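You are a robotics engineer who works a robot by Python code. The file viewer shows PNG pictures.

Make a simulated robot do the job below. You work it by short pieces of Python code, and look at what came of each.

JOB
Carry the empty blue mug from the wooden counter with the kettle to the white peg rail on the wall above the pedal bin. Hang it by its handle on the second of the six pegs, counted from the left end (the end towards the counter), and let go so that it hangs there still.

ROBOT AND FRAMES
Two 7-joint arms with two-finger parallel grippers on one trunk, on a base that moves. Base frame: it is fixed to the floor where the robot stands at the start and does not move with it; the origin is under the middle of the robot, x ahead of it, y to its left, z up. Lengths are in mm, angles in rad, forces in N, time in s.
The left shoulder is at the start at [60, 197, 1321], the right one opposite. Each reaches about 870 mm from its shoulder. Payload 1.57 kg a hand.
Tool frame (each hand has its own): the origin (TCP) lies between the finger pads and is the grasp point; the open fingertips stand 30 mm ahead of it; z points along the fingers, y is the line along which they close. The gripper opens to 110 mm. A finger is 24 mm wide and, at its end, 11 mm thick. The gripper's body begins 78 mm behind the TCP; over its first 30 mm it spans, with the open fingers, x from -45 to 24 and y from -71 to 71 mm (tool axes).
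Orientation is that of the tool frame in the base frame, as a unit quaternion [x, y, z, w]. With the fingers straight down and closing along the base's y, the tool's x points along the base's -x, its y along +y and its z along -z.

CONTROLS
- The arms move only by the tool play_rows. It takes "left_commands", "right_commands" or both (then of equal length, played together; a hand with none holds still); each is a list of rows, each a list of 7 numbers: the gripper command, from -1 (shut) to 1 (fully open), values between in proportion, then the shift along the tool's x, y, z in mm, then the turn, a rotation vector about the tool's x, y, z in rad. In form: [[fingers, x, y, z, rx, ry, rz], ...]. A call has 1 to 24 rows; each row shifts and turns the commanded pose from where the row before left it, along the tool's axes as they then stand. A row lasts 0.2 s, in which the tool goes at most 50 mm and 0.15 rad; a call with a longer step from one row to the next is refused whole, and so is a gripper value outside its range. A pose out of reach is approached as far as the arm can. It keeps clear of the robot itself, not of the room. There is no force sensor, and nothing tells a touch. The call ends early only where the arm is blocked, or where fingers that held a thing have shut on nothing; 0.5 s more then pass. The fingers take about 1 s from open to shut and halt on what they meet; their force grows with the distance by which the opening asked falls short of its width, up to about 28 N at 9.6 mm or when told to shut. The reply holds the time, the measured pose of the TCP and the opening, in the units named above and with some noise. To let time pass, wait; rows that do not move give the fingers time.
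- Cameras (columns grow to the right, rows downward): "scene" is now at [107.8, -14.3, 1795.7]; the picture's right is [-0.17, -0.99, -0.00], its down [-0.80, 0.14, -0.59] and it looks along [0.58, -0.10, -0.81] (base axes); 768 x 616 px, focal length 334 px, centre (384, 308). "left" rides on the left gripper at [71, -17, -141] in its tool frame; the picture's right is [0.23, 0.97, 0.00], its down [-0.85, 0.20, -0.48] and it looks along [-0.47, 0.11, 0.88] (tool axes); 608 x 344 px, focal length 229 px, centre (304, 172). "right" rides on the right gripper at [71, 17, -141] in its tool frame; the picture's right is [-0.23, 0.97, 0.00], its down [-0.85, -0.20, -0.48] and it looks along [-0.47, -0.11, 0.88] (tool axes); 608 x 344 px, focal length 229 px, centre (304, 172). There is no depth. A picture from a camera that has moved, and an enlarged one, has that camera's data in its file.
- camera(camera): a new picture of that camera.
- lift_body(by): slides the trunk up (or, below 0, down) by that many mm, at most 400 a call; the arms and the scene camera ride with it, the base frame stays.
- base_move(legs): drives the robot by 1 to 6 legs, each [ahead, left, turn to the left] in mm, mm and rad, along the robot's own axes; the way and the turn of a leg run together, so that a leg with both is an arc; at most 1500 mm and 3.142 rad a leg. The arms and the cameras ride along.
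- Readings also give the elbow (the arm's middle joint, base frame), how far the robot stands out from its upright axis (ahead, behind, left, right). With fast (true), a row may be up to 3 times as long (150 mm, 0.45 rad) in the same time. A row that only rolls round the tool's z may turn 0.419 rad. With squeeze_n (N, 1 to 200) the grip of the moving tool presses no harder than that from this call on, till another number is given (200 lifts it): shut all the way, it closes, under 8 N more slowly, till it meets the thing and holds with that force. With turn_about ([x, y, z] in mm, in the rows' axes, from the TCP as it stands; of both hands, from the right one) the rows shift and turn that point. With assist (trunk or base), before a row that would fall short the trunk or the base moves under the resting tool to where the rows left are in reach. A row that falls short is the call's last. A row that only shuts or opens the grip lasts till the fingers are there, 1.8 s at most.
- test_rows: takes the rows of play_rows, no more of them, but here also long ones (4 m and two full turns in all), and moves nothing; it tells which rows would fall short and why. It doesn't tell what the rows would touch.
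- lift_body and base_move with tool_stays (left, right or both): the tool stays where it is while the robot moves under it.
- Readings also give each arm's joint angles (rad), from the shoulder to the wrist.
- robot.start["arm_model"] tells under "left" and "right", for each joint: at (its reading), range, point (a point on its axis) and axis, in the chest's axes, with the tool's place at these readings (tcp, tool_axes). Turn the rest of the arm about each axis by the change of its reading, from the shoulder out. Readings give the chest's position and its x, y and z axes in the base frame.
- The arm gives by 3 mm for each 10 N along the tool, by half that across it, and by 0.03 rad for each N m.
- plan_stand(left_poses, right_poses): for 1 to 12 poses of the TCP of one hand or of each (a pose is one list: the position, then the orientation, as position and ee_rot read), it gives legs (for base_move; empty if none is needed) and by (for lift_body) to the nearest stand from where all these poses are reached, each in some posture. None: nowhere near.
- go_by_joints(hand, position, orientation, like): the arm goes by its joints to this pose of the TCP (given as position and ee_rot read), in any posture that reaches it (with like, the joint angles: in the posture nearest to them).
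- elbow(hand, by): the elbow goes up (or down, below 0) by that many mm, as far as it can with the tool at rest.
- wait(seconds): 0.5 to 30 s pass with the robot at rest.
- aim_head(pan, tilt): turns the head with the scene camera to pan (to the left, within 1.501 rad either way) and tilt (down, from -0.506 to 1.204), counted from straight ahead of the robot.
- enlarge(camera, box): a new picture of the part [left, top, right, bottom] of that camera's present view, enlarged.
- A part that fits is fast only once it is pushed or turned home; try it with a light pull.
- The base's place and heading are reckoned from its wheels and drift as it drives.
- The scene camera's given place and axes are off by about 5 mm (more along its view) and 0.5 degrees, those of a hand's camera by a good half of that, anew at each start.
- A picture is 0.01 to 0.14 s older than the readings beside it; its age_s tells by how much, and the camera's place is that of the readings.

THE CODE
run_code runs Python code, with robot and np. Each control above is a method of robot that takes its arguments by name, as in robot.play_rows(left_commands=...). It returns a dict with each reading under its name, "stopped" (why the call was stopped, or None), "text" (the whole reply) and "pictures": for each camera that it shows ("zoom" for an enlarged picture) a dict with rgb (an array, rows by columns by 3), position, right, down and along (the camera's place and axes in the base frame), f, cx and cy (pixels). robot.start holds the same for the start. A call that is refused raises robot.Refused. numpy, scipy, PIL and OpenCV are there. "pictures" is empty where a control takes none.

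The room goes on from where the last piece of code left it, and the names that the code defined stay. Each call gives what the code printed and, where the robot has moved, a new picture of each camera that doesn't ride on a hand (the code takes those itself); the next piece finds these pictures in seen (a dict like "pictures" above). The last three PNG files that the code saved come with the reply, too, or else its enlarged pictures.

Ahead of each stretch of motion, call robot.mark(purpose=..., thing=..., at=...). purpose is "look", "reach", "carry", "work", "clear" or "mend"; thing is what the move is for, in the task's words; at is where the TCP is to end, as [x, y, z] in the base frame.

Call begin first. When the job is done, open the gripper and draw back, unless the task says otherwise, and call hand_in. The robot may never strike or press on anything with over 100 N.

Request:
begin()

```text
The code runs in /workdir/runs/start0.
clock: 0.0
left_position: [488.1, 54.4, 1255.7]
left_ee_rot: [0.0, 1.0, 0.0, -0.001]
left_width: 110.0
left_joint angles: [-0.321, 0.391, 0.003, 1.599, -0.002, 1.15, 0.325]
left_elbow: [202.6, 148.5, 1595.4]
right_position: [365.0, -311.2, 1177.8]
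right_ee_rot: [-0.001, 1.0, 0.001, -0.001]
right_width: 110.0
right_joint angles: [0.12, 0.164, -0.253, 2.222, 0.059, 0.763, -0.414]
right_elbow: [142.5, -217.7, 1622.8]
trunk travel left (down, up): [-816.0, 174.0]
robot x, y, heading: [3.6, -0.9, -0.001]
stands out: [535.0, 290.0, 281.0, 382.0]
chest position: [2.7, -1.8, 1320.0]
chest axes: [[1.0, 0.0, -0.0019], [0.0, 1.0, 0.0008], [0.0019, -0.0008, 1.0]]
head pan, tilt: [-0.171, 0.939]
at 0 s; pictures: scene
```

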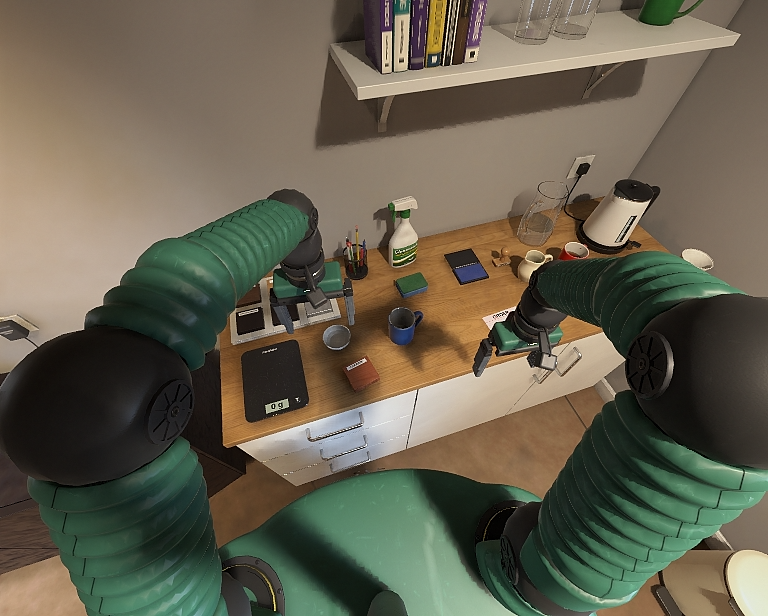

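```python
import numpy as np
from PIL import Image
print({k:v for k,v in robot.start.items() if k not in('pictures','text')})
p=robot.start['pictures']['scene']; print({k:v for k,v in p.items() if k!='rgb'})
z=robot.enlarge(camera='scene',box=[350,280,460,368])
print({k:v for k,v in z['pictures']['zoom'].items() if k!='rgb'})
for c in ['left','right']:
    r=robot.camera(camera=c)
    Image.fromarray(r['pictures'][c]['rgb']).save(c+'.png')
Image.fromarray(z['pictures']['zoom']['rgb']).save('z.png')
z0=z['pictures']['zoom']; s0=p
```

```text
{'stopped': None, 'clock': 0.0, 'left_position': [488.1, 54.4, 1255.7], 'left_ee_rot': [0.0, 1.0, 0.0, -0.001], 'left_width': 110.0, 'left_joint angles': [-0.321, 0.391, 0.003, 1.599, -0.002, 1.15, 0.325], 'left_elbow': [202.6, 148.5, 1595.4], 'right_position': [365.0, -311.2, 1177.8], 'right_ee_rot': [-0.001, 1.0, 0.001, -0.001], 'right_width': 110.0, 'right_joint angles': [0.12, 0.164, -0.253, 2.222, 0.059, 0.763, -0.414], 'right_elbow': [142.5, -217.7, 1622.8], 'trunk travel left (down, up)': [-816.0, 174.0], 'robot x, y, heading': [3.6, -0.9, -0.001], 'stands out': [535.0, 290.0, 281.0, 382.0], 'chest position': [2.7, -1.8, 1320.0], 'chest axes': [[1.0, 0.0, -0.0019], [0.0, 1.0, 0.0008], [0.0019, -0.0008, 1.0]], 'head pan, tilt': [-0.171, 0.939], 'arm_model': {'left': {'at': [-0.32097, 0.39078, 0.00314, 1.59942, -0.00157, 1.15052, 0.32446], 'range': [[-2.25147, 2.25147], [-0.31416, 2.70526], [-2.56563, 2.56563], [0.03491, 2.56563], [-2.86234, 2.86234], [-2.00713, 2.00713], [-3.00197, 3.00197]], 'point': [[57.7, 198.2, -99.1], [57.5, 198.3, 0.9], [91.0, 187.1, 87.1], [200.4, 150.7, 274.9], [299.8, 117.3, 267.2], [482.1, 56.0, 181.9], [482.3, 56.0, 111.9]], 'axis': [[-0.0019, 0.0008, 1.0], [0.3155, 0.9489, -0.0002], [-0.3597, 0.1194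, -0.9254], [0.3182, 0.948, -0.0013], [-0.8665, 0.2914, 0.4053], [0.3188, 0.9478, 0.0001], [-0.0028, 0.0008, 1.0]], 'slides': [False, False, False, False, False, False, False], 'tcp': [482.8, 55.8, -61.1], 'tool_axes': [[-1.0, 0.0, -0.0028], [0.0, 1.0, -0.0008], [0.0028, -0.0008, -1.0]]}, 'right': {'at': [0.1206, 0.16319, -0.25307, 2.22093, 0.06021, 0.76271, -0.41382], 'range': [[-2.25147, 2.25147], [-0.31416, 2.70526], [-2.56563, 2.56563], [0.03491, 2.56563], [-2.86234, 2.86234], [-2.00713, 2.00713], [-3.00197, 3.00197]], 'point': [[57.7, -196.2, -98.8], [57.5, -196.1, 1.2], [72.3, -197.8, 93.2], [139.6, -214.8, 302.3], [226.7, -250.7, 255.5], [360.2, -309.2, 103.8], [360.4, -309.2, 33.8]], 'axis': [[0.0019, -0.0008, -1.0], [0.1203, 0.9927, -0.0006], [0.1594, -0.0187, 0.987], [0.3618, 0.9314, -0.0408], [0.6346, -0.2781, -0.721], [0.4022, 0.9156, 0.0009], [0.0029, -0.0003, -1.0]], 'slides': [False, False, False, False, False, False, False], 'tcp': [360.9, -309.3, -139.2], 'tool_axes': [[-1.0, 0.0, -0.0029], [0.0, 1.0, -0.0003], [0.0029, -0.0003, -1.0]]}}}
{'position': array([ 107.8,  -14.3, 1795.7]), 'right': array([-1.701e-01, -9.854e-01, -5.000e-04]), 'down': array([-0.7963,  0.1378, -0.589 ]), 'along': array([ 0.5804, -0.0998, -0.8082]), 'f': 333.6, 'cx': 384.0, 'cy': 308.0, 'age_s': 0.048}
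{'position': array([ 107.8,  -14.3, 1795.7]), 'right': array([-1.701e-01, -9.854e-01, -5.000e-04]), 'down': array([-0.7963,  0.1378, -0.589 ]), 'along': array([ 0.5804, -0.0998, -0.8082]), 'f': 2329.3, 'cx': 237.4, 'cy': 196.3, 'age_s': 0.048}
at 0 s; pictures: left.png, right.png, z.png
```

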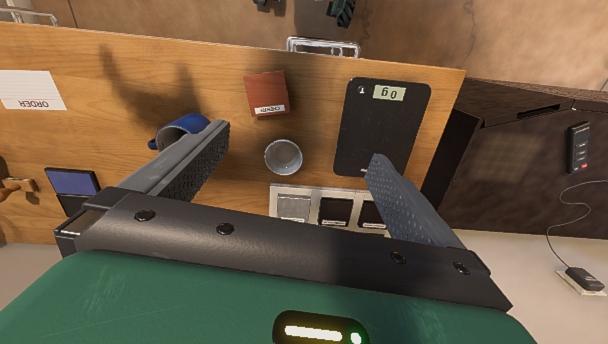

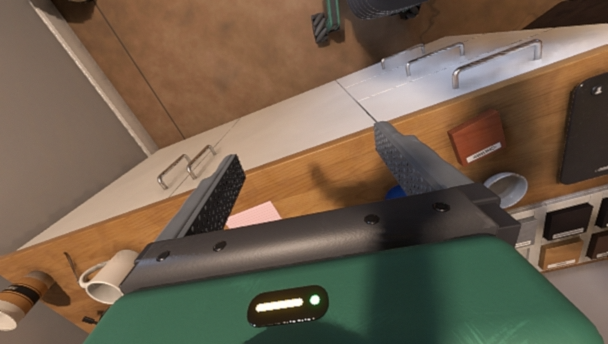

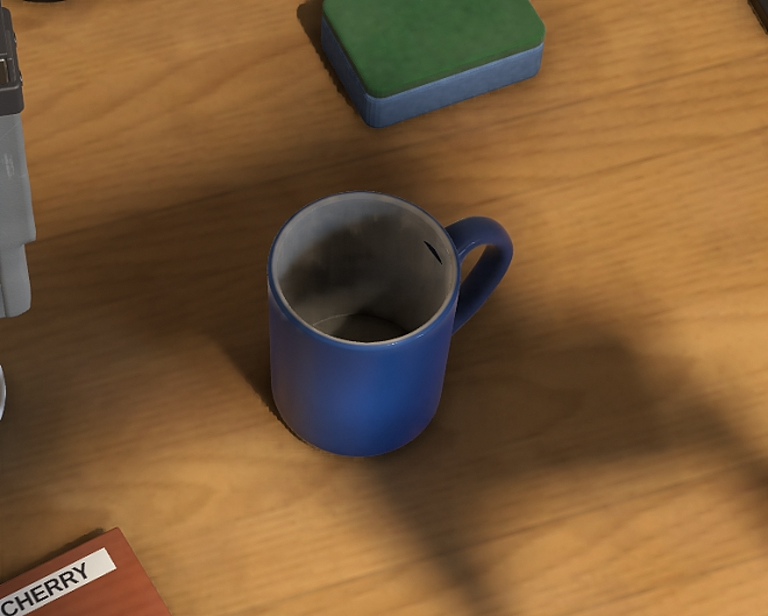

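```python
L0=robot.camera(camera='left')['pictures']['left']
R0=robot.camera(camera='right')['pictures']['right']
zl0=robot.enlarge(camera='left',box=[130,95,240,175])['pictures']['zoom']
Image.fromarray(zl0['rgb']).save('z.png')
robot.mark(purpose='look',thing='white peg rail',at=[365,-311,1178])
r=robot.aim_head(pan=-1.45,tilt=0.45)
print(r['text'])
```

```text
clock: 1.9
left_position: [488.1, 54.1, 1255.9]
left_ee_rot: [0.0, 1.0, 0.001, -0.001]
left_width: 110.0
left_joint angles: [-0.321, 0.393, 0.003, 1.597, -0.002, 1.154, 0.326]
left_elbow: [202.1, 151.6, 1592.5]
right_position: [364.7, -311.4, 1177.6]
right_ee_rot: [-0.001, 1.0, 0.001, -0.001]
right_width: 110.0
right_joint angles: [0.122, 0.164, -0.253, 2.22, 0.061, 0.763, -0.415]
right_elbow: [142.5, -217.7, 1622.8]
trunk travel left (down, up): [-816.0, 174.0]
robot x, y, heading: [3.6, -0.9, -0.001]
stands out: [535.0, 290.0, 281.0, 383.0]
chest position: [2.7, -1.8, 1320.0]
chest axes: [[1.0, 0.0, -0.0019], [0.0, 1.0, 0.0009], [0.0019, -0.0009, 1.0]]
head pan, tilt: [-1.45, 0.45]
at 2 s; pictures: scene, z.png
```

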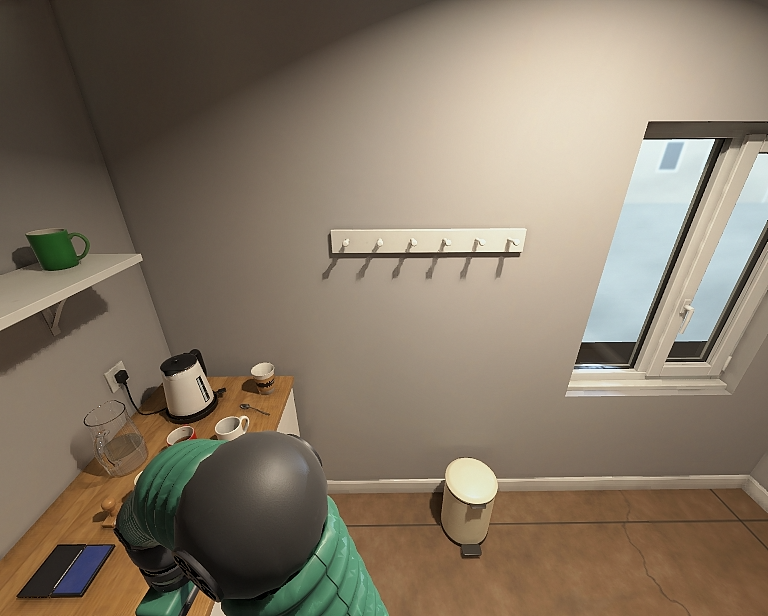

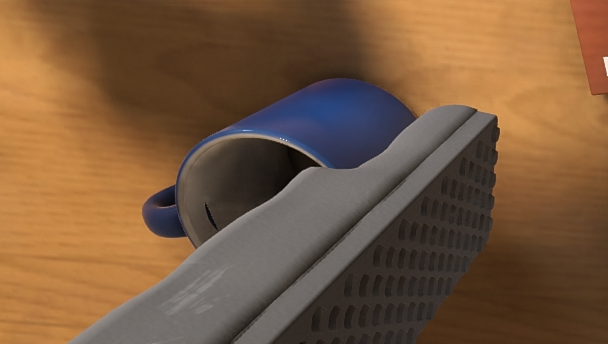

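```python
s1=seen['scene']
def info(p): print({k:(np.round(v,4).tolist() if hasattr(v,'shape') else v) for k,v in p.items() if k!='rgb'})
info(s1)
def ray(p,u,v):
    d=np.array(p['along'])+np.array(p['right'])*(u-p['cx'])/p['f']+np.array(p['down'])*(v-p['cy'])/p['f']
    return np.array(p['position'],float),d/np.linalg.norm(d)
def onz(p,u,v,z):
    o,d=ray(p,u,v); return o+d*(z-o[2])/d[2]
def proj(p,X):
    X=np.asarray(X,float)-p['position']
    zz=X@p['along']
    return np.stack([p['cx']+p['f']*(X@p['right'])/zz,p['cy']+p['f']*(X@p['down'])/zz],-1)
def tri(*obs):
    A=np.zeros((3,3));b=np.zeros(3);rs=[]
    for p,u,v in obs:
        o,d=ray(p,u,v);M=np.eye(3)-np.outer(d,d);A+=M;b+=M@o;rs.append((o,d))
    X=np.linalg.solve(A,b)
    return X,[round(float(np.linalg.norm(np.cross(X-o,d))),1) for o,d in rs]
for uv in [(330,494),(440,493),(600,490),(742,488)]: print(onz(s1,*uv,0))
z1=robot.enlarge(camera='scene',box=[320,200,440,296])['pictures']['zoom']; info(z1)
z1b=robot.enlarge(camera='scene',box=[430,200,550,296])['pictures']['zoom']; info(z1b)
Image.fromarray(z1['rgb']).save('z.png');Image.fromarray(z1b['rgb']).save('zb.png')
```

```text
{'position': [44.9, -96.0, 1838.3], 'right': [-0.9928, -0.1197, 0.0018], 'down': [-0.0538, 0.4329, -0.8998], 'along': [0.107, -0.8934, -0.4363], 'f': 333.6, 'cx': 384.0, 'cy': 308.0, 'age_s': 0.033}
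[  510.62506857 -1335.52230497     0.        ]
[ -131.05261578 -1420.03798214     0.        ]
[-1077.0418026  -1554.53672073     0.        ]
[-1928.43734077 -1671.31447453     0.        ]
{'position': [44.9, -96.0, 1838.3], 'right': [-0.9928, -0.1197, 0.0018], 'down': [-0.0538, 0.4329, -0.8998], 'along': [0.107, -0.8934, -0.4363], 'f': 2135.2, 'cx': 409.6, 'cy': 692.0, 'age_s': 0.033}
{'position': [44.9, -96.0, 1838.3], 'right': [-0.9928, -0.1197, 0.0018], 'down': [-0.0538, 0.4329, -0.8998], 'along': [0.107, -0.8934, -0.4363], 'f': 2135.2, 'cx': -294.4, 'cy': 692.0, 'age_s': 0.033}
at 2 s; pictures: z.png, zb.png
```

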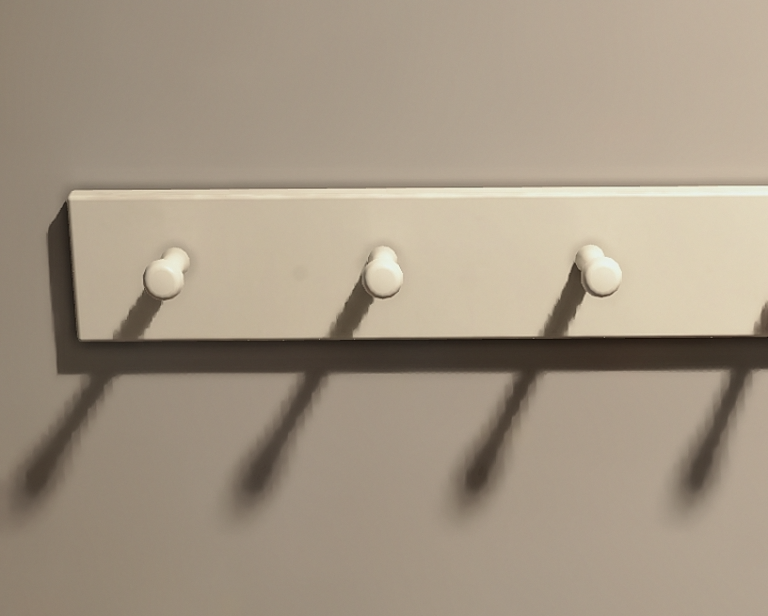

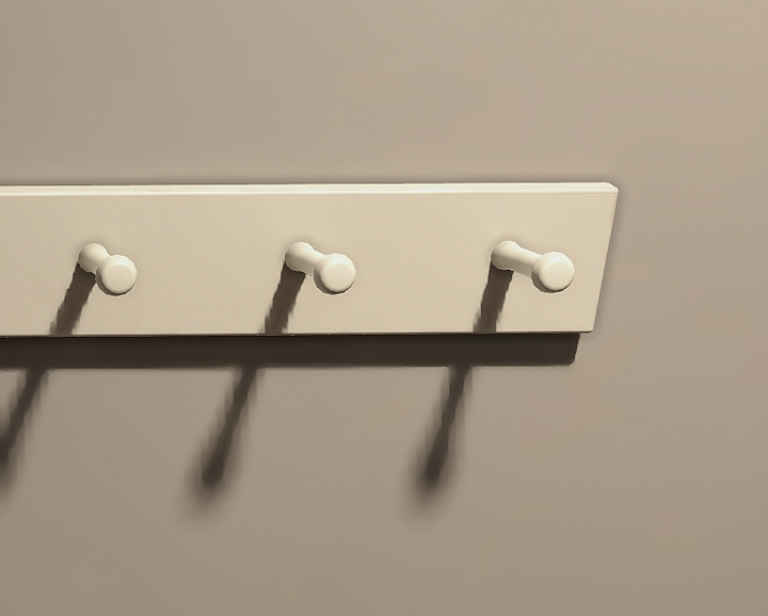

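```python
def onplane(p,u,v,P,n):
    o,d=ray(p,u,v); return o+d*((np.array(P)-o)@n)/(d@n)
a=0.135
nW=np.array([-np.sin(a),np.cos(a),0]); tW=np.array([np.cos(a),np.sin(a),0])
P0=np.array([0,-1403,0.])
for uv in [(175,261),(383,259),(590,257)]: print('root',onplane(z1,*uv,P0,nW))
for uv in [(93,257),(299,256),(506,255)]: print('root',onplane(z1b,*uv,P0,nW))
for L in [60,70,80]:
    print(L,[onplane(z1,*uv,P0+nW*L,nW).round(1) for uv in [(163,281),(383,279),(602,277)]],[onplane(z1b,*uv,P0+nW*L,nW).round(1) for uv in [(117,275),(336,273),(554,272)]])
print(onplane(z1,68,200,P0,nW),onplane(z1,79,340,P0,nW))
# mug
print('handle mark',tri((z0,433,252),(zl0,210,214)))
print('cherry', tri((s0,365,356),(L0,289,111)), tri((s0,343,368),(L0,251,116)))
print('counter corner',tri((s0,223,447),(L0,466,70)))
Image.fromarray(z0['rgb']).crop((240,170,540,470)).resize((1200,1200),Image.LANCZOS).save('a.png')
Image.fromarray(zl0['rgb']).crop((120,50,440,270)).resize((1280,880),Image.LANCZOS).save('b.png')
```

```text
root [  340.58489818 -1356.73966516  1506.22776357]
root [  214.82235351 -1373.82150719  1507.20174365]
root [   89.39816014 -1390.85739226  1508.17905264]
root [  -36.39178945 -1407.94295658  1507.91993097]
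root [ -161.8673734  -1424.98582184  1508.28164599]
root [ -288.27232154 -1442.15491905  1508.64302449]
60 [array([  334.3, -1297. ,  1509.9]), array([  207. , -1314.3,  1510.8]), array([   79.9, -1331.6,  1511.7])] [array([  -47.4, -1348.9,  1512.6]), array([ -175.1, -1366.2,  1513.5]), array([ -302.5, -1383.5,  1513.8])]
70 [array([  331.9, -1287.3,  1512.5]), array([  205.6, -1304.4,  1513.4]), array([   79.6, -1321.5,  1514.3])] [array([  -46.7, -1338.7,  1515.2]), array([ -173.3, -1355.9,  1516.1]), array([ -299.7, -1373.1,  1516.5])]
80 [array([  329.6, -1277.5,  1515.2]), array([  204.3, -1294.5,  1516.1]), array([   79.3, -1311.5,  1517. ])] [array([  -45.9, -1328.5,  1517.9]), array([ -171.5, -1345.6,  1518.8]), array([ -296.9, -1362.6,  1519.1])]
[  402.63166313 -1348.31209208  1543.53993621] [  401.72676348 -1348.43500111  1456.78305528]
handle mark (array([ 638.10543656, -187.88669724,  992.07051596]), [3.8, 3.8])
cherry (array([4.95475414e+02, 3.25108163e-01, 1.07222885e+03]), [34.0, 34.0]) (array([ 490.79056662,    4.10221961, 1081.5916703 ]), [28.8, 28.8])
counter corner (array([382.80499273, 345.9972808 , 920.68445718]), [0.5, 0.5])
at 2 s; pictures: a.png, b.png
```

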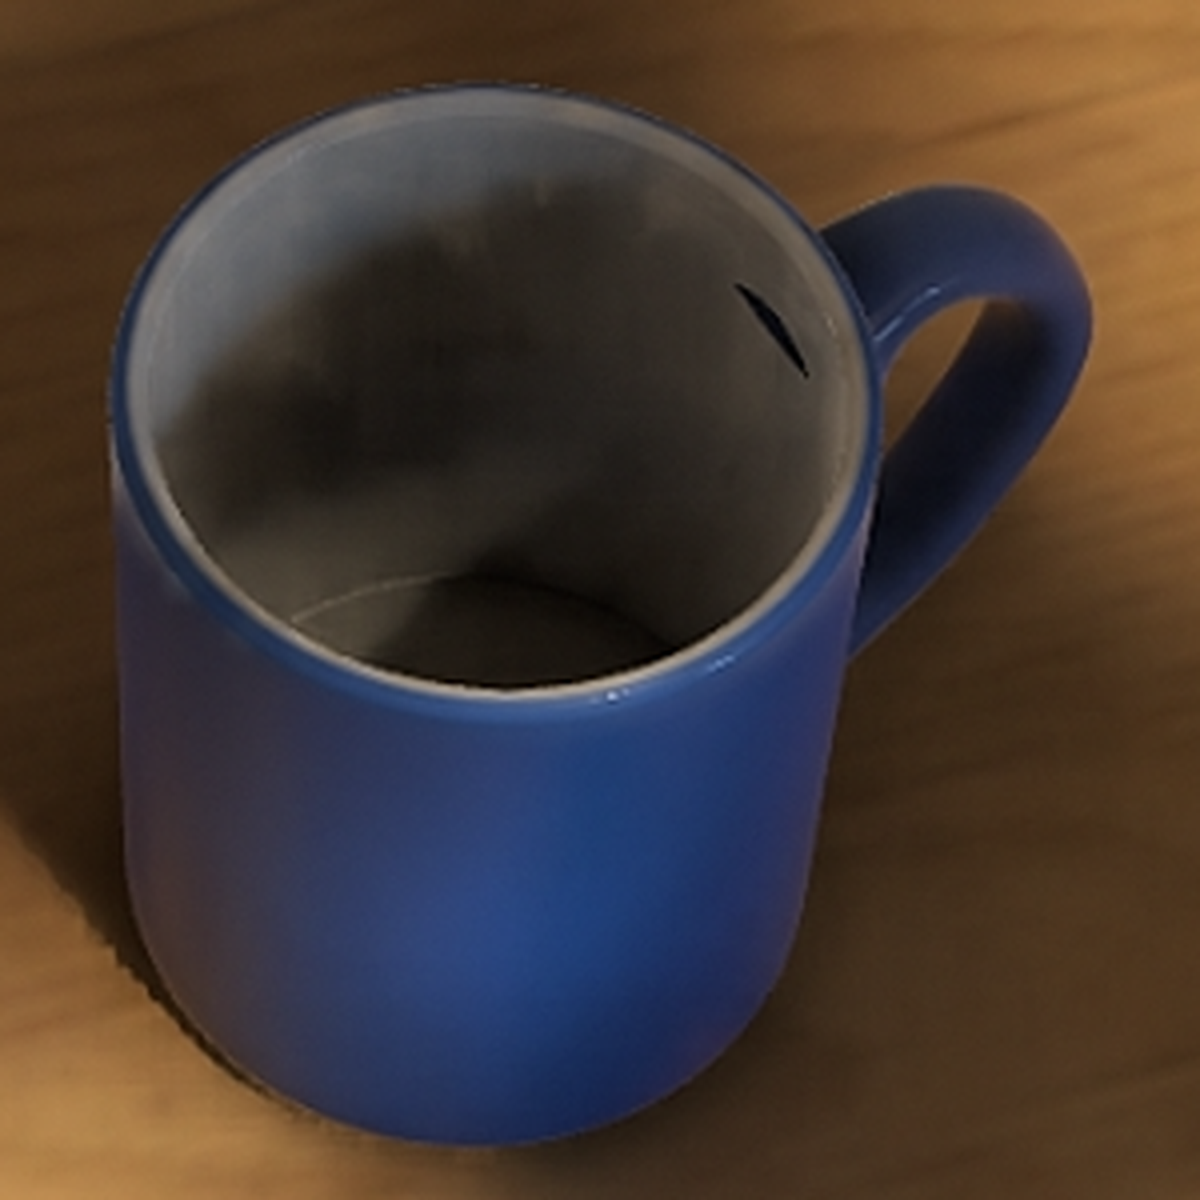

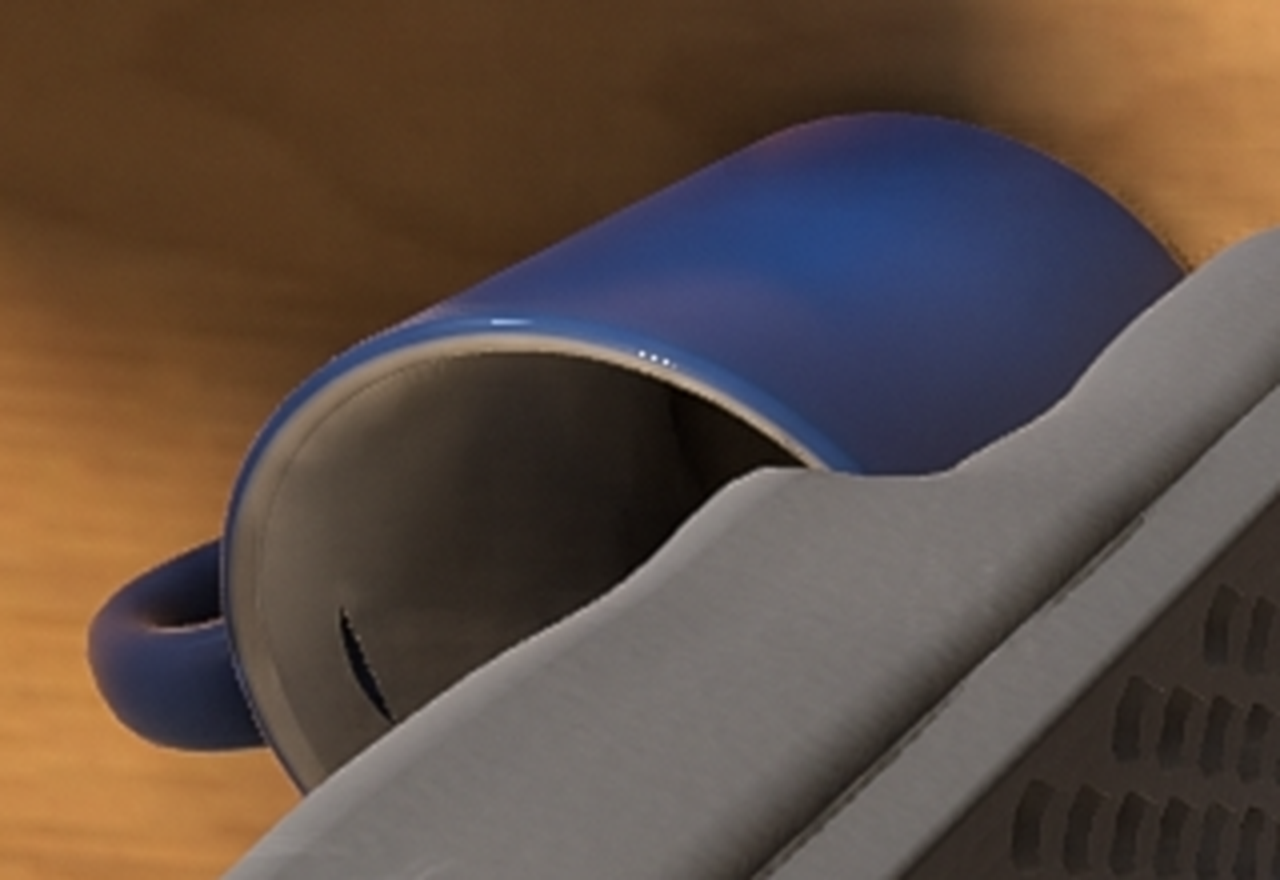

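```python
from scipy.optimize import least_squares
from scipy.spatial.transform import Rotation as Rot
import cv2
A=lambda L:np.array([(240+u/4,170+v/4) for u,v in L]); B=lambda L:np.array([(120+u/4,50+v/4) for u,v in L])
rimA=A([(128,400),(160,275),(250,168),(370,108),(480,94),(620,114),(740,180),(830,280),(870,400),(850,510),(780,607),(680,667),(520,700),(380,680),(260,618),(165,510)])
rimB=B([(232,570),(255,470),(330,385),(420,345),(510,335),(620,353),(720,397),(820,460),(245,680),(300,785)])
silA=A([(112,450),(120,700),(127,870),(200,1030),(300,1105),(470,1145),(620,1115),(740,1030),(800,920),(835,730),(865,560)])
silB=B([(430,310),(600,222),(770,135),(880,112),(1000,137),(1100,190),(1185,272)])
th=np.linspace(0,2*np.pi,180,endpoint=False)
def circ(x,y,z,r): return np.c_[x+r*np.cos(th),y+r*np.sin(th),np.full_like(th,z)]
def hd(pts2,q):
    h=cv2.convexHull(pts2.astype(np.float32))
    return np.array([cv2.pointPolygonTest(h,(float(a),float(b)),True) for a,b in q])
def res(x):
    cx,cy,zt,rr,R,zb,Rb,du,dv=x;o=[]
    for p,rim,sil,off in[(z0,rimA,silA,np.array([du,dv])),(zl0,rimB,silB,0)]:
        o+=list(hd(proj(p,circ(cx,cy,zt,rr))+off,rim))
        o+=list(hd(proj(p,np.r_[circ(cx,cy,zt-2,R),circ(cx,cy,zb+7,Rb),circ(cx,cy,zb+3,Rb-1),circ(cx,cy,zb,Rb-5)])+off,sil))
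    return np.r_[o,du/25,dv/25]
f=least_squares(res,[625,-155,1005,38,40,905,40,0,0],diff_step=1e-4,x_scale=1);print(f.x.round(1),np.abs(f.fun).max())
f=least_squares(lambda x:res(x-1000),f.x+1000,diff_step=1e-4);print((f.x-1000).round(1),np.abs(f.fun).max())
mx=f.x-1000
for zz in [985,990,995,1000]:
    print(zz,onz(z0,433-mx[7],252-mx[8],zz)-[mx[0],mx[1],0],onz(zl0,211,216,zz)-[mx[0],mx[1],0])
print('order card',tri((s0,482,318),(L0,67,110)),'scale',tri((s0,265,404),(L0,403,102)))
for uv in [(223,447),(400,394),(600,332)]:print(onz(s0,*uv,912))
print('cup',onz(s0,337,337,960),'cherry',onz(s0,362,372,940),onz(s0,379,377,940),onz(s0,365,356,940),'sponge',onz(s0,411,283,940))
```

```text
[ 626.5 -155.6 1007.2   37.7   39.5  912.8   37.5   -0.     0. ] 10.200195058543956
[ 620.5 -150.  1012.1   37.2   39.2  918.6   37.4   11.6  -13.9] 1.2971555705539992
985 [ 20.54081548 -34.60914366 985.        ] [ 18.26167101 -39.0637492  985.        ]
990 [ 17.25214747 -33.55865191 990.        ] [ 15.56470828 -36.32391727 990.        ]
995 [ 13.96347947 -32.50816015 995.        ] [ 12.86774555 -33.58408533 995.        ]
1000 [  10.67481146  -31.4576684  1000.        ] [  10.17078282  -30.84425339 1000.        ]
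order card (array([ 645.41089317, -424.34744627,  912.1707307 ]), [3.7, 3.7]) scale (array([460.96475385, 236.12070741, 959.2601078 ]), [1.2, 1.2])
[385.23238436 349.10803093 912.        ]
[ 445.5721357  -116.96561092  912.        ]
[ 536.69576917 -770.27627508  912.        ]
cup [628.22581059  35.30659676 960.        ] cherry [515.46236422 -22.08365457 940.        ] [492.62485825 -66.31176461 940.        ] [563.49154568 -37.1556266  940.        ] sponge [ 809.18846993 -226.94289695  940.        ]
at 2 s; pictures: none, as the robot has not moved
```

```python
hA=A([(822,232),(880,200),(950,184),(1020,205),(1075,265),(1093,330),(1075,420),(1020,510),(950,590),(850,665),(885,385),(915,335),(960,300),(965,345),(925,405),(885,455)])
hB=B([(218,540),(160,565),(110,600),(88,650),(110,705),(160,742),(210,752),(265,745),(185,627)])
from scipy import ndimage
def handle_rings(az,r0,ra,zc,rb,t,w,pw,C=(0,0),N=41):
    s=np.linspace(-np.pi/2,np.pi/2,N)
    r=r0+ra*np.abs(np.cos(s))**pw; z=zc+rb*np.sign(s)*np.abs(np.sin(s))**pw
    dr=np.gradient(r);dz=np.gradient(z);nn=np.hypot(dr,dz);nr=dz/nn;nz=-dr/nn
    q=np.linspace(0,2*np.pi,24,endpoint=False)
    rr=r[:,None]+nr[:,None]*t*np.cos(q);zz=z[:,None]+nz[:,None]*t*np.cos(q);ww=np.ones(N)[:,None]*w*np.sin(q)
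    return np.stack([C[0]+rr*np.cos(az)-ww*np.sin(az),C[1]+rr*np.sin(az)+ww*np.cos(az),zz],-1)
def sdist(P2,q):
    return np.max([hd(np.r_[P2[i],P2[i+1]],q) for i in range(len(P2)-1)],axis=0)
def resh(x,pw):
    az,ra,zc,rb,t,w=x-1000
    G=handle_rings(np.radians(az),37,ra,zc,rb,t,w,pw,mx[:2])
    return np.r_[sdist(proj(z0,G)+mx[7:9],hA),sdist(proj(zl0,G),hB)]
for pw in [1,0.85,0.7]:
    f=least_squares(resh,np.array([-71,30,967,30,3.5,7])+1000,diff_step=1e-4,args=(pw,));print(pw,(f.x-1000).round(1),np.abs(f.fun).max(),f.cost)
print('knob dia',40/z1['f']*((np.array([205,-1298,1515])-z1['position'])@z1['along']))
Image.fromarray(z1b['rgb']).crop((470,220,600,320)).resize((1040,800),Image.LANCZOS).save('a.png')
Image.fromarray(s0['rgb']).crop((220,240,520,460)).resize((1200,880),Image.LANCZOS).save('b.png')
```

```text
1 [-70.1  41.1 969.6  28.2  -0.   10.5] 3.4041172869480354 22.64353706806321
0.85 [-67.3  36.1 965.2  30.1   3.9   8.4] 7.743210046477038 107.125667748691
0.7 [-68.5  31.9 966.5  29.5   5.    8.3] 10.335977183169799 126.73558362117055
knob dia 23.080803484451106
at 2 s; pictures: a.png, b.png
```

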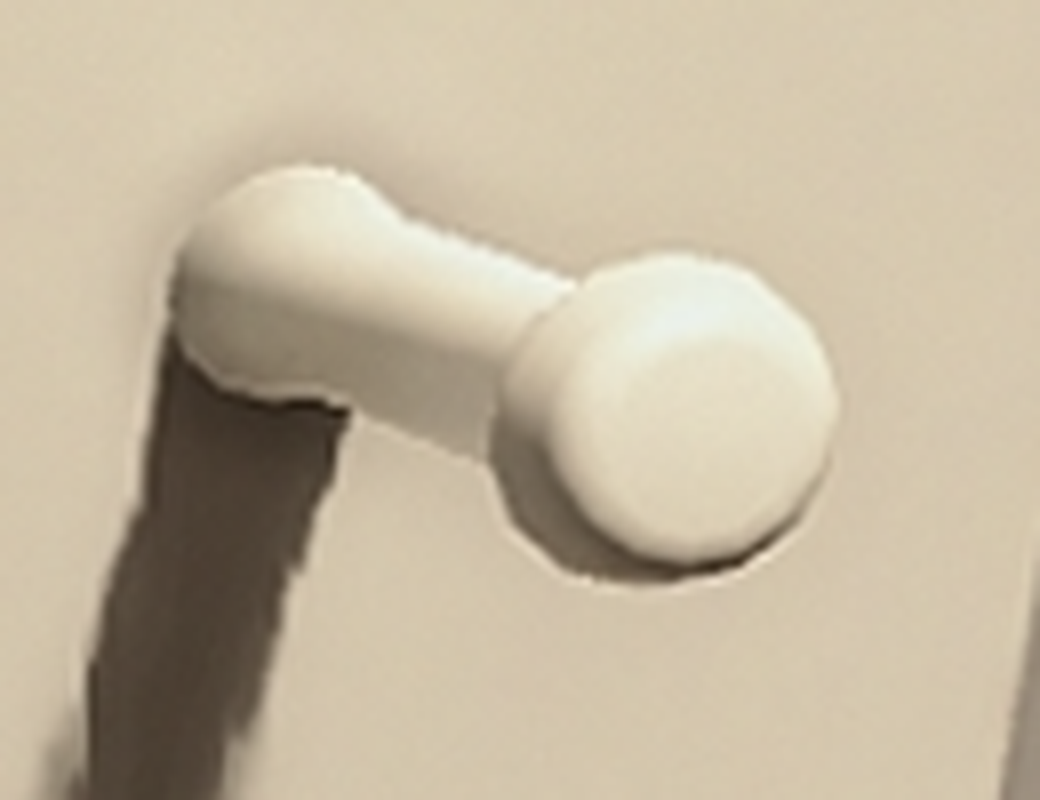

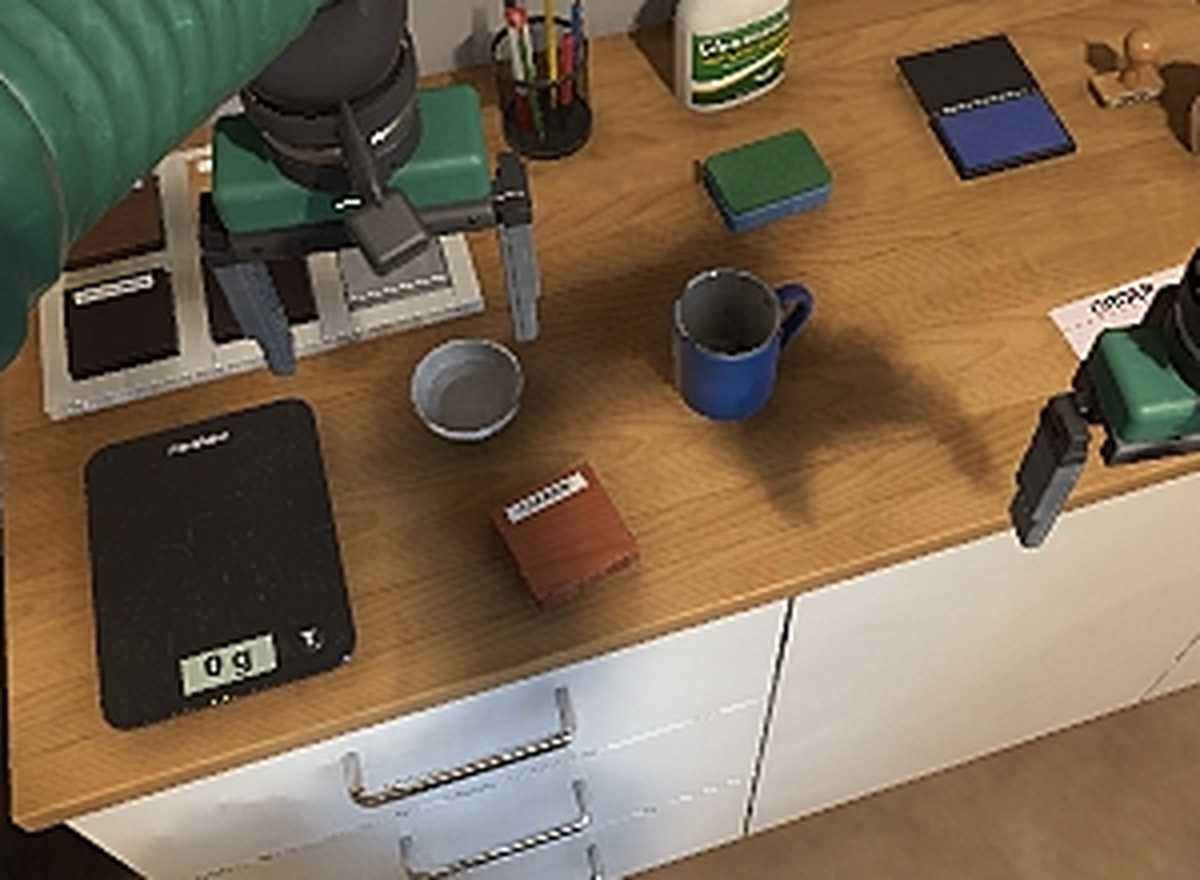

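```python
from scipy.spatial.transform import Slerp
st=r
AM=robot.start['arm_model']['left']
def fk(q):
    Rm=np.eye(3);t=np.zeros(3);pts=[]
    for i in range(7):
        p=np.array(AM['point'][i]);ax=np.array(AM['axis'][i]);ax/=np.linalg.norm(ax)
        pts.append(Rm@p+t)
        Ri=Rot.from_rotvec(ax*(q[i]-AM['at'][i])).as_matrix()
        t=t+Rm@(p-Ri@p);Rm=Rm@Ri
    return Rm@np.array(AM['tcp'])+t,Rm@np.array(AM['tool_axes']).T,np.array(pts)
lo,hi=np.array(AM['range']).T
def ik(P,Rm,q0):
    def e(q):
        p,Rq,_=fk(q);return np.r_[(p-P)/100,Rot.from_matrix(Rm.T@Rq).as_rotvec()*3,(q-q0)*0.02]
    f=least_squares(e,np.clip(q0,lo+.01,hi-.01),bounds=(lo,hi));return f.x,np.abs(f.fun[:6]).max()
def pose(s): return np.array(s['left_position'],float),Rot.from_quat(s['left_ee_rot']).as_matrix()
def torows(P,Rm,path):
    rows=[]
    for g,p,Rn in path:
        rows.append([float(g)]+(Rm.T@(p-P)).tolist()+Rot.from_matrix(Rm.T@Rn).as_rotvec().tolist());P,Rm=p,Rn
    return rows
def slerp(Ra,Rb,s): return Ra@Rot.from_rotvec(Rot.from_matrix(Ra.T@Rb).as_rotvec()*s).as_matrix()
UP=np.array([0,0,1.])
az=np.radians(-69.5)
hv=np.array([np.cos(az),np.sin(az),0]);M0=np.c_[hv,UP,np.cross(hv,UP)]
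phi=np.radians(61);pit=np.radians(38)
sv=np.array([np.sin(phi),0,-np.cos(phi)]);av=np.array([0,1.,0])
zt=np.cos(pit)*sv-np.sin(pit)*av;xt=-(np.sin(pit)*sv+np.cos(pit)*av)
G=np.c_[xt,np.cross(zt,xt),zt]   # tool in mug frame
Rg=M0@G; Cm=np.array([621,-150.5,962.]); Pg=Cm-12*Rg[:,2]
print(Rg.round(3),Pg)
def Mh(psi,n,el=0):
    rt=np.cross(UP,n);n2=n*np.cos(el)+UP*np.sin(el);u2=np.cross(n2,rt)
    return np.c_[rt,u2,n2]@Rot.from_rotvec([0,0,psi]).as_matrix()
P,Rm=pose(st);q=np.array(st['left_joint angles']);ch=np.array(st['chest position'])
Rh=Mh(np.radians(75),np.array([-1.,0,0]),0.1)@G
way=[(P,Rm),(Pg-90*Rg[:,2],Rg),(Pg,Rg),(Pg+[-20,0,150],Rg),(np.array([500,0,1400.]),Rh),(np.array([500,0,1600.]),Rh),(np.array([580,0,1700.]),Rh)]
for (p0,r0),(p1,r1) in zip(way,way[1:]):
    for s in np.linspace(.1,1,10):
        q,e=ik(p0+(p1-p0)*s-ch,slerp(r0,r1,s),q)
    print(p1.round(),q.round(2),round(e,3),(fk(q)[2][[3,5]]+ch).round().tolist())
print(robot.test_rows(left_commands=torows(P,Rm,[(1,p,R_) for p,R_ in way[1:]]))['text'])
print('cherry top',tri((s0,365.5,356),(L0,250,117)),tri((s0,343,368),(L0,289,110)),tri((s0,379.5,376),(L0,245,77)))
print('cam at grasp',Pg+Rg@[71,-17,-141])
for uv in [(470,558),(445,520),(490,530)]: print(onz(s1,*uv,0))
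for uv in [(318,44),(334,30),(312,15),(380,18)]: print(onz(R0,*uv,60))
for uv in [(345,26),(330,15),(355,5)]: print(onz(L0,*uv,60))
```

```text
[[-0.468  0.649  0.599]
 [ 0.4    0.76  -0.512]
 [-0.788  0.    -0.616]] [ 613.80950306 -144.35873545  969.3879377 ]
[ 560.  -98. 1025.] [-0.32  0.99  0.15  1.9  -0.27 -0.62 -0.07] 0.0 [[324.0, 105.0, 1462.0], [414.0, 26.0, 1174.0]]
[ 614. -144.  969.] [-0.37  1.25  0.16  1.49 -0.28 -0.47 -0.05] 0.0 [[344.0, 81.0, 1386.0], [468.0, -20.0, 1119.0]]
[ 594. -144. 1119.] [-0.35  0.82  0.2   1.77 -0.24 -0.33 -0.02] 0.0 [[292.0, 104.0, 1509.0], [448.0, -20.0, 1269.0]]
[ 500.    0. 1400.] [ 0.62  0.71  0.73  2.23 -1.14 -1.5   0.78] 0.0 [[256.0, 307.0, 1538.0], [395.0, 188.0, 1287.0]]
[ 500.    0. 1600.] [ 0.83  0.12  0.9   2.08 -0.92 -1.38  1.43] 0.0 [[119.0, 220.0, 1627.0], [395.0, 188.0, 1487.0]]
[ 580.    0. 1700.] [ 0.68  0.33  0.89  1.55 -1.11 -1.04  1.67] 0.0 [[171.0, 251.0, 1608.0], [475.0, 188.0, 1587.0]]
every row is in reach
cherry top (array([556.04077155, -38.29534942, 953.71839106]), [0.1, 0.1]) (array([523.65496428,  30.32474489, 964.45147242]), [2.8, 2.8]) (array([489.80699058, -62.71695609, 945.30398662]), [5.8, 5.8])
cam at grasp [ 485.04170848  -56.73712818 1000.24744222]
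[-2.68489437e+02 -1.08928363e+03  2.27373675e-13]
[ -153.42792013 -1263.75651282     0.        ]
[ -389.14218554 -1239.21716989     0.        ]
[ 296.23837258 -224.38320883   60.        ]
[ 257.11454319 -140.13753965   60.        ]
[ 176.91092502 -228.15696685   60.        ]
[258.57738336  72.99755196  60.        ]
[279.80547219 213.37219613  60.        ]
[253.30953297 128.71501747  60.        ]
[188.38136299 233.53685475  60.        ]
at 2 s; pictures: scene
```

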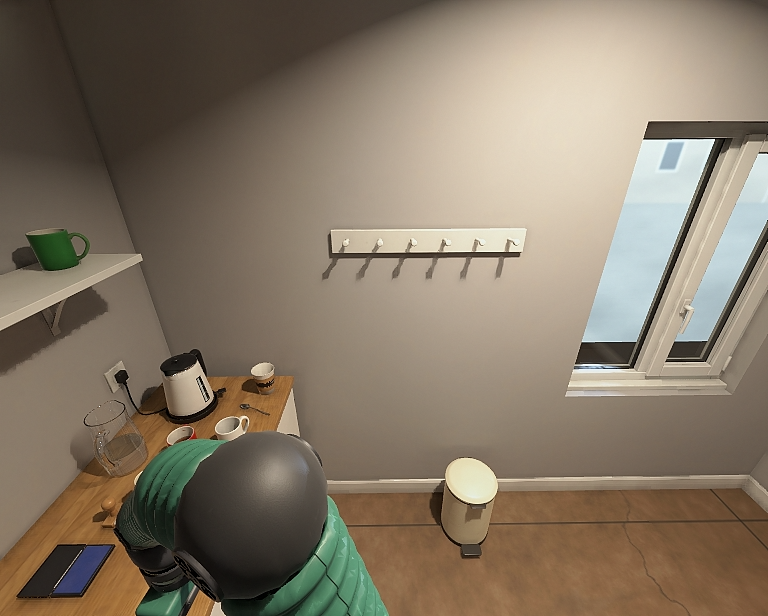

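```python
pit=np.radians(41)
zt=np.cos(pit)*sv-np.sin(pit)*av;xt=-(np.sin(pit)*sv+np.cos(pit)*av)
G=np.c_[xt,np.cross(zt,xt),zt]
Rg=M0@G; Pg=Cm-12*Rg[:,2]
Ppre=Pg-85*Rg[:,2]
def ease(n): 
    s=np.linspace(0,1,n+1)[1:];return 0.35*s+0.65*(3*s**2-2*s**3)
robot.mark(purpose='reach',thing='blue mug',at=Pg.round().tolist())
st=robot.aim_head(pan=-0.25,tilt=0.94)
z2=robot.enlarge(camera='scene',box=[330,280,440,368])['pictures']['zoom']
P,Rm=pose(st)
Pc=Ppre-70*Rg[:,2]
path=[(1,(1-s)**2*P+2*s*(1-s)*Pc+s*s*Ppre,slerp(Rm,Rg,s)) for s in ease(11)]
st=robot.play_rows(left_commands=torows(P,Rm,path));print(st['text'],Ppre)
L1=robot.camera(camera='left')['pictures']['left'];Image.fromarray(L1['rgb']).resize((1216,688),Image.LANCZOS).save('a.png')
print(proj(L1,Cm))
```

```text
clock: 6.8
left_position: [563.4, -101.6, 1026.4]
left_ee_rot: [0.314, 0.855, -0.142, 0.388]
left_width: 110.0
left_joint angles: [-0.386, 0.956, 0.089, 1.874, -0.297, -0.534, 0.024]
left_elbow: [312.7, 93.0, 1471.5]
right_position: [364.8, -311.6, 1177.5]
right_ee_rot: [-0.001, 1.0, 0.001, -0.001]
right_width: 110.0
right_joint angles: [0.12, 0.162, -0.253, 2.222, 0.061, 0.763, -0.415]
right_elbow: [142.5, -217.7, 1622.8]
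left joints allow a turn about the tool's z of: [0.349, -4.887]
trunk travel left (down, up): [-816.0, 174.0]
robot x, y, heading: [3.6, -0.9, -0.001]
stands out: [629.0, 290.0, 283.0, 383.0]
chest position: [3.1, -2.3, 1320.0]
chest axes: [[1.0, 0.0, -0.0022], [0.0, 1.0, 0.0012], [0.0022, -0.0012, 1.0]]
head pan, tilt: [-0.25, 0.942] [ 565.33309029 -102.9559676  1025.63772581]
[304.23633071 123.41218632]
at 7 s; pictures: scene, a.png
```

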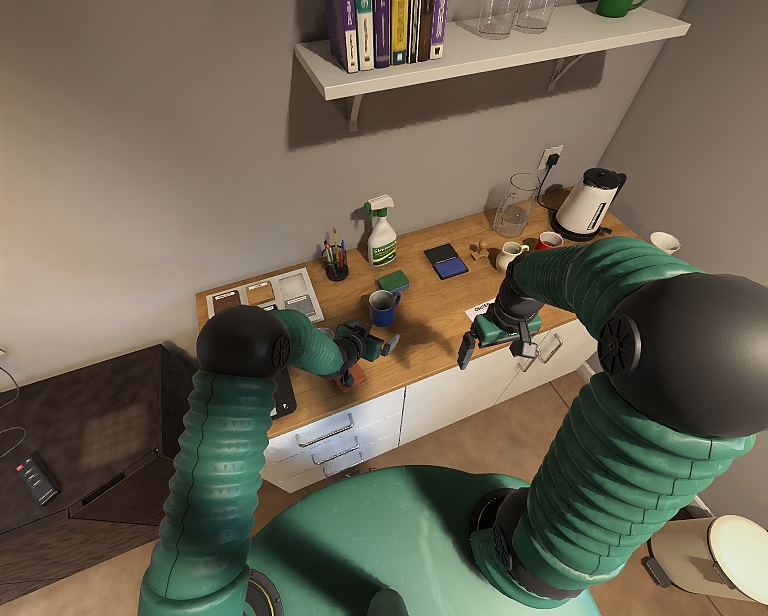

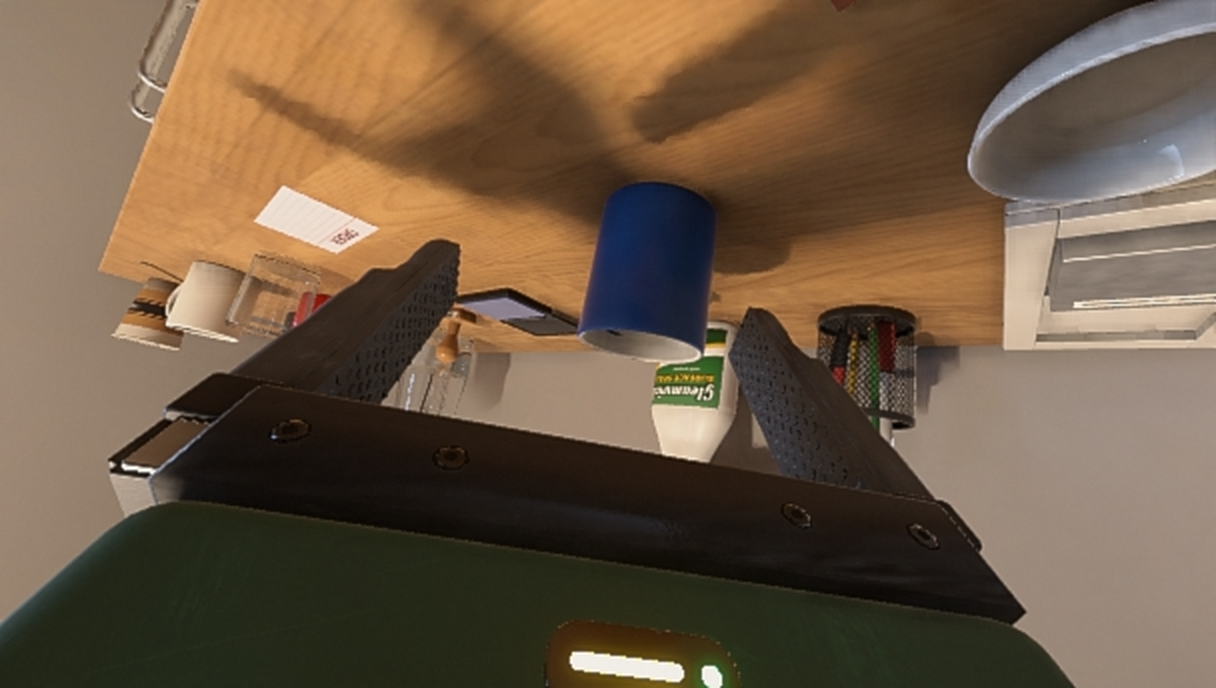

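```python
P,Rm=pose(st);info(L1);print(P+Rm@[71,-17,-141],Rm.round(3),Rg.round(3))
print('tips',proj(L1,P+Rm@[0,55,30])*2,proj(L1,P+Rm@[0,-55,30])*2)
zl1=robot.enlarge(camera='left',box=[230,80,424,190])['pictures']['zoom']
s2=seen['scene']
z3=robot.enlarge(camera='scene',box=[310,280,430,376])['pictures']['zoom']
def overlay(p,curves,name,sc=2,box=None):
    im=cv2.resize(p['rgb'],None,fx=sc,fy=sc,interpolation=cv2.INTER_CUBIC)
    for c in curves:
        for u,v in proj(p,np.atleast_2d(c))*sc: cv2.circle(im,(int(round(u)),int(round(v))),1,(255,40,40),-1)
    if box: im=im[box[1]*sc:box[3]*sc,box[0]*sc:box[2]*sc]
    Image.fromarray(im).save(name)
tips=np.array([P+Rm@[x,y,30] for x in np.linspace(-12,12,9) for y in(-66,-55,55,66)])
cs=[circ(mx[0],mx[1],mx[2],mx[3])[::3],circ(mx[0],mx[1],mx[5],mx[6])[::3],tips]
overlay(zl1,cs,'a.png');overlay(z3,cs,'b.png');overlay(L1,cs,'c.png')
```

```text
{'position': [435.5, -16.1, 1068.3], 'right': [0.5137, 0.8411, -0.1694], 'down': [0.2823, 0.0208, 0.959], 'along': [0.8102, -0.5405, -0.2268], 'f': 229.2, 'cx': 304.0, 'cy': 172.0, 'age_s': 0.048}
[ 435.81838735  -15.70266122 1065.84083297] [[-0.502  0.647  0.574]
 [ 0.427  0.763 -0.486]
 [-0.752  0.001 -0.659]] [[-0.499  0.649  0.574]
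 [ 0.426  0.76  -0.49 ]
 [-0.755 -0.    -0.656]]
tips [737.90342989 321.80999937] [473.33465461 264.3097047 ]
at 7 s; pictures: a.png, b.png, c.png
```

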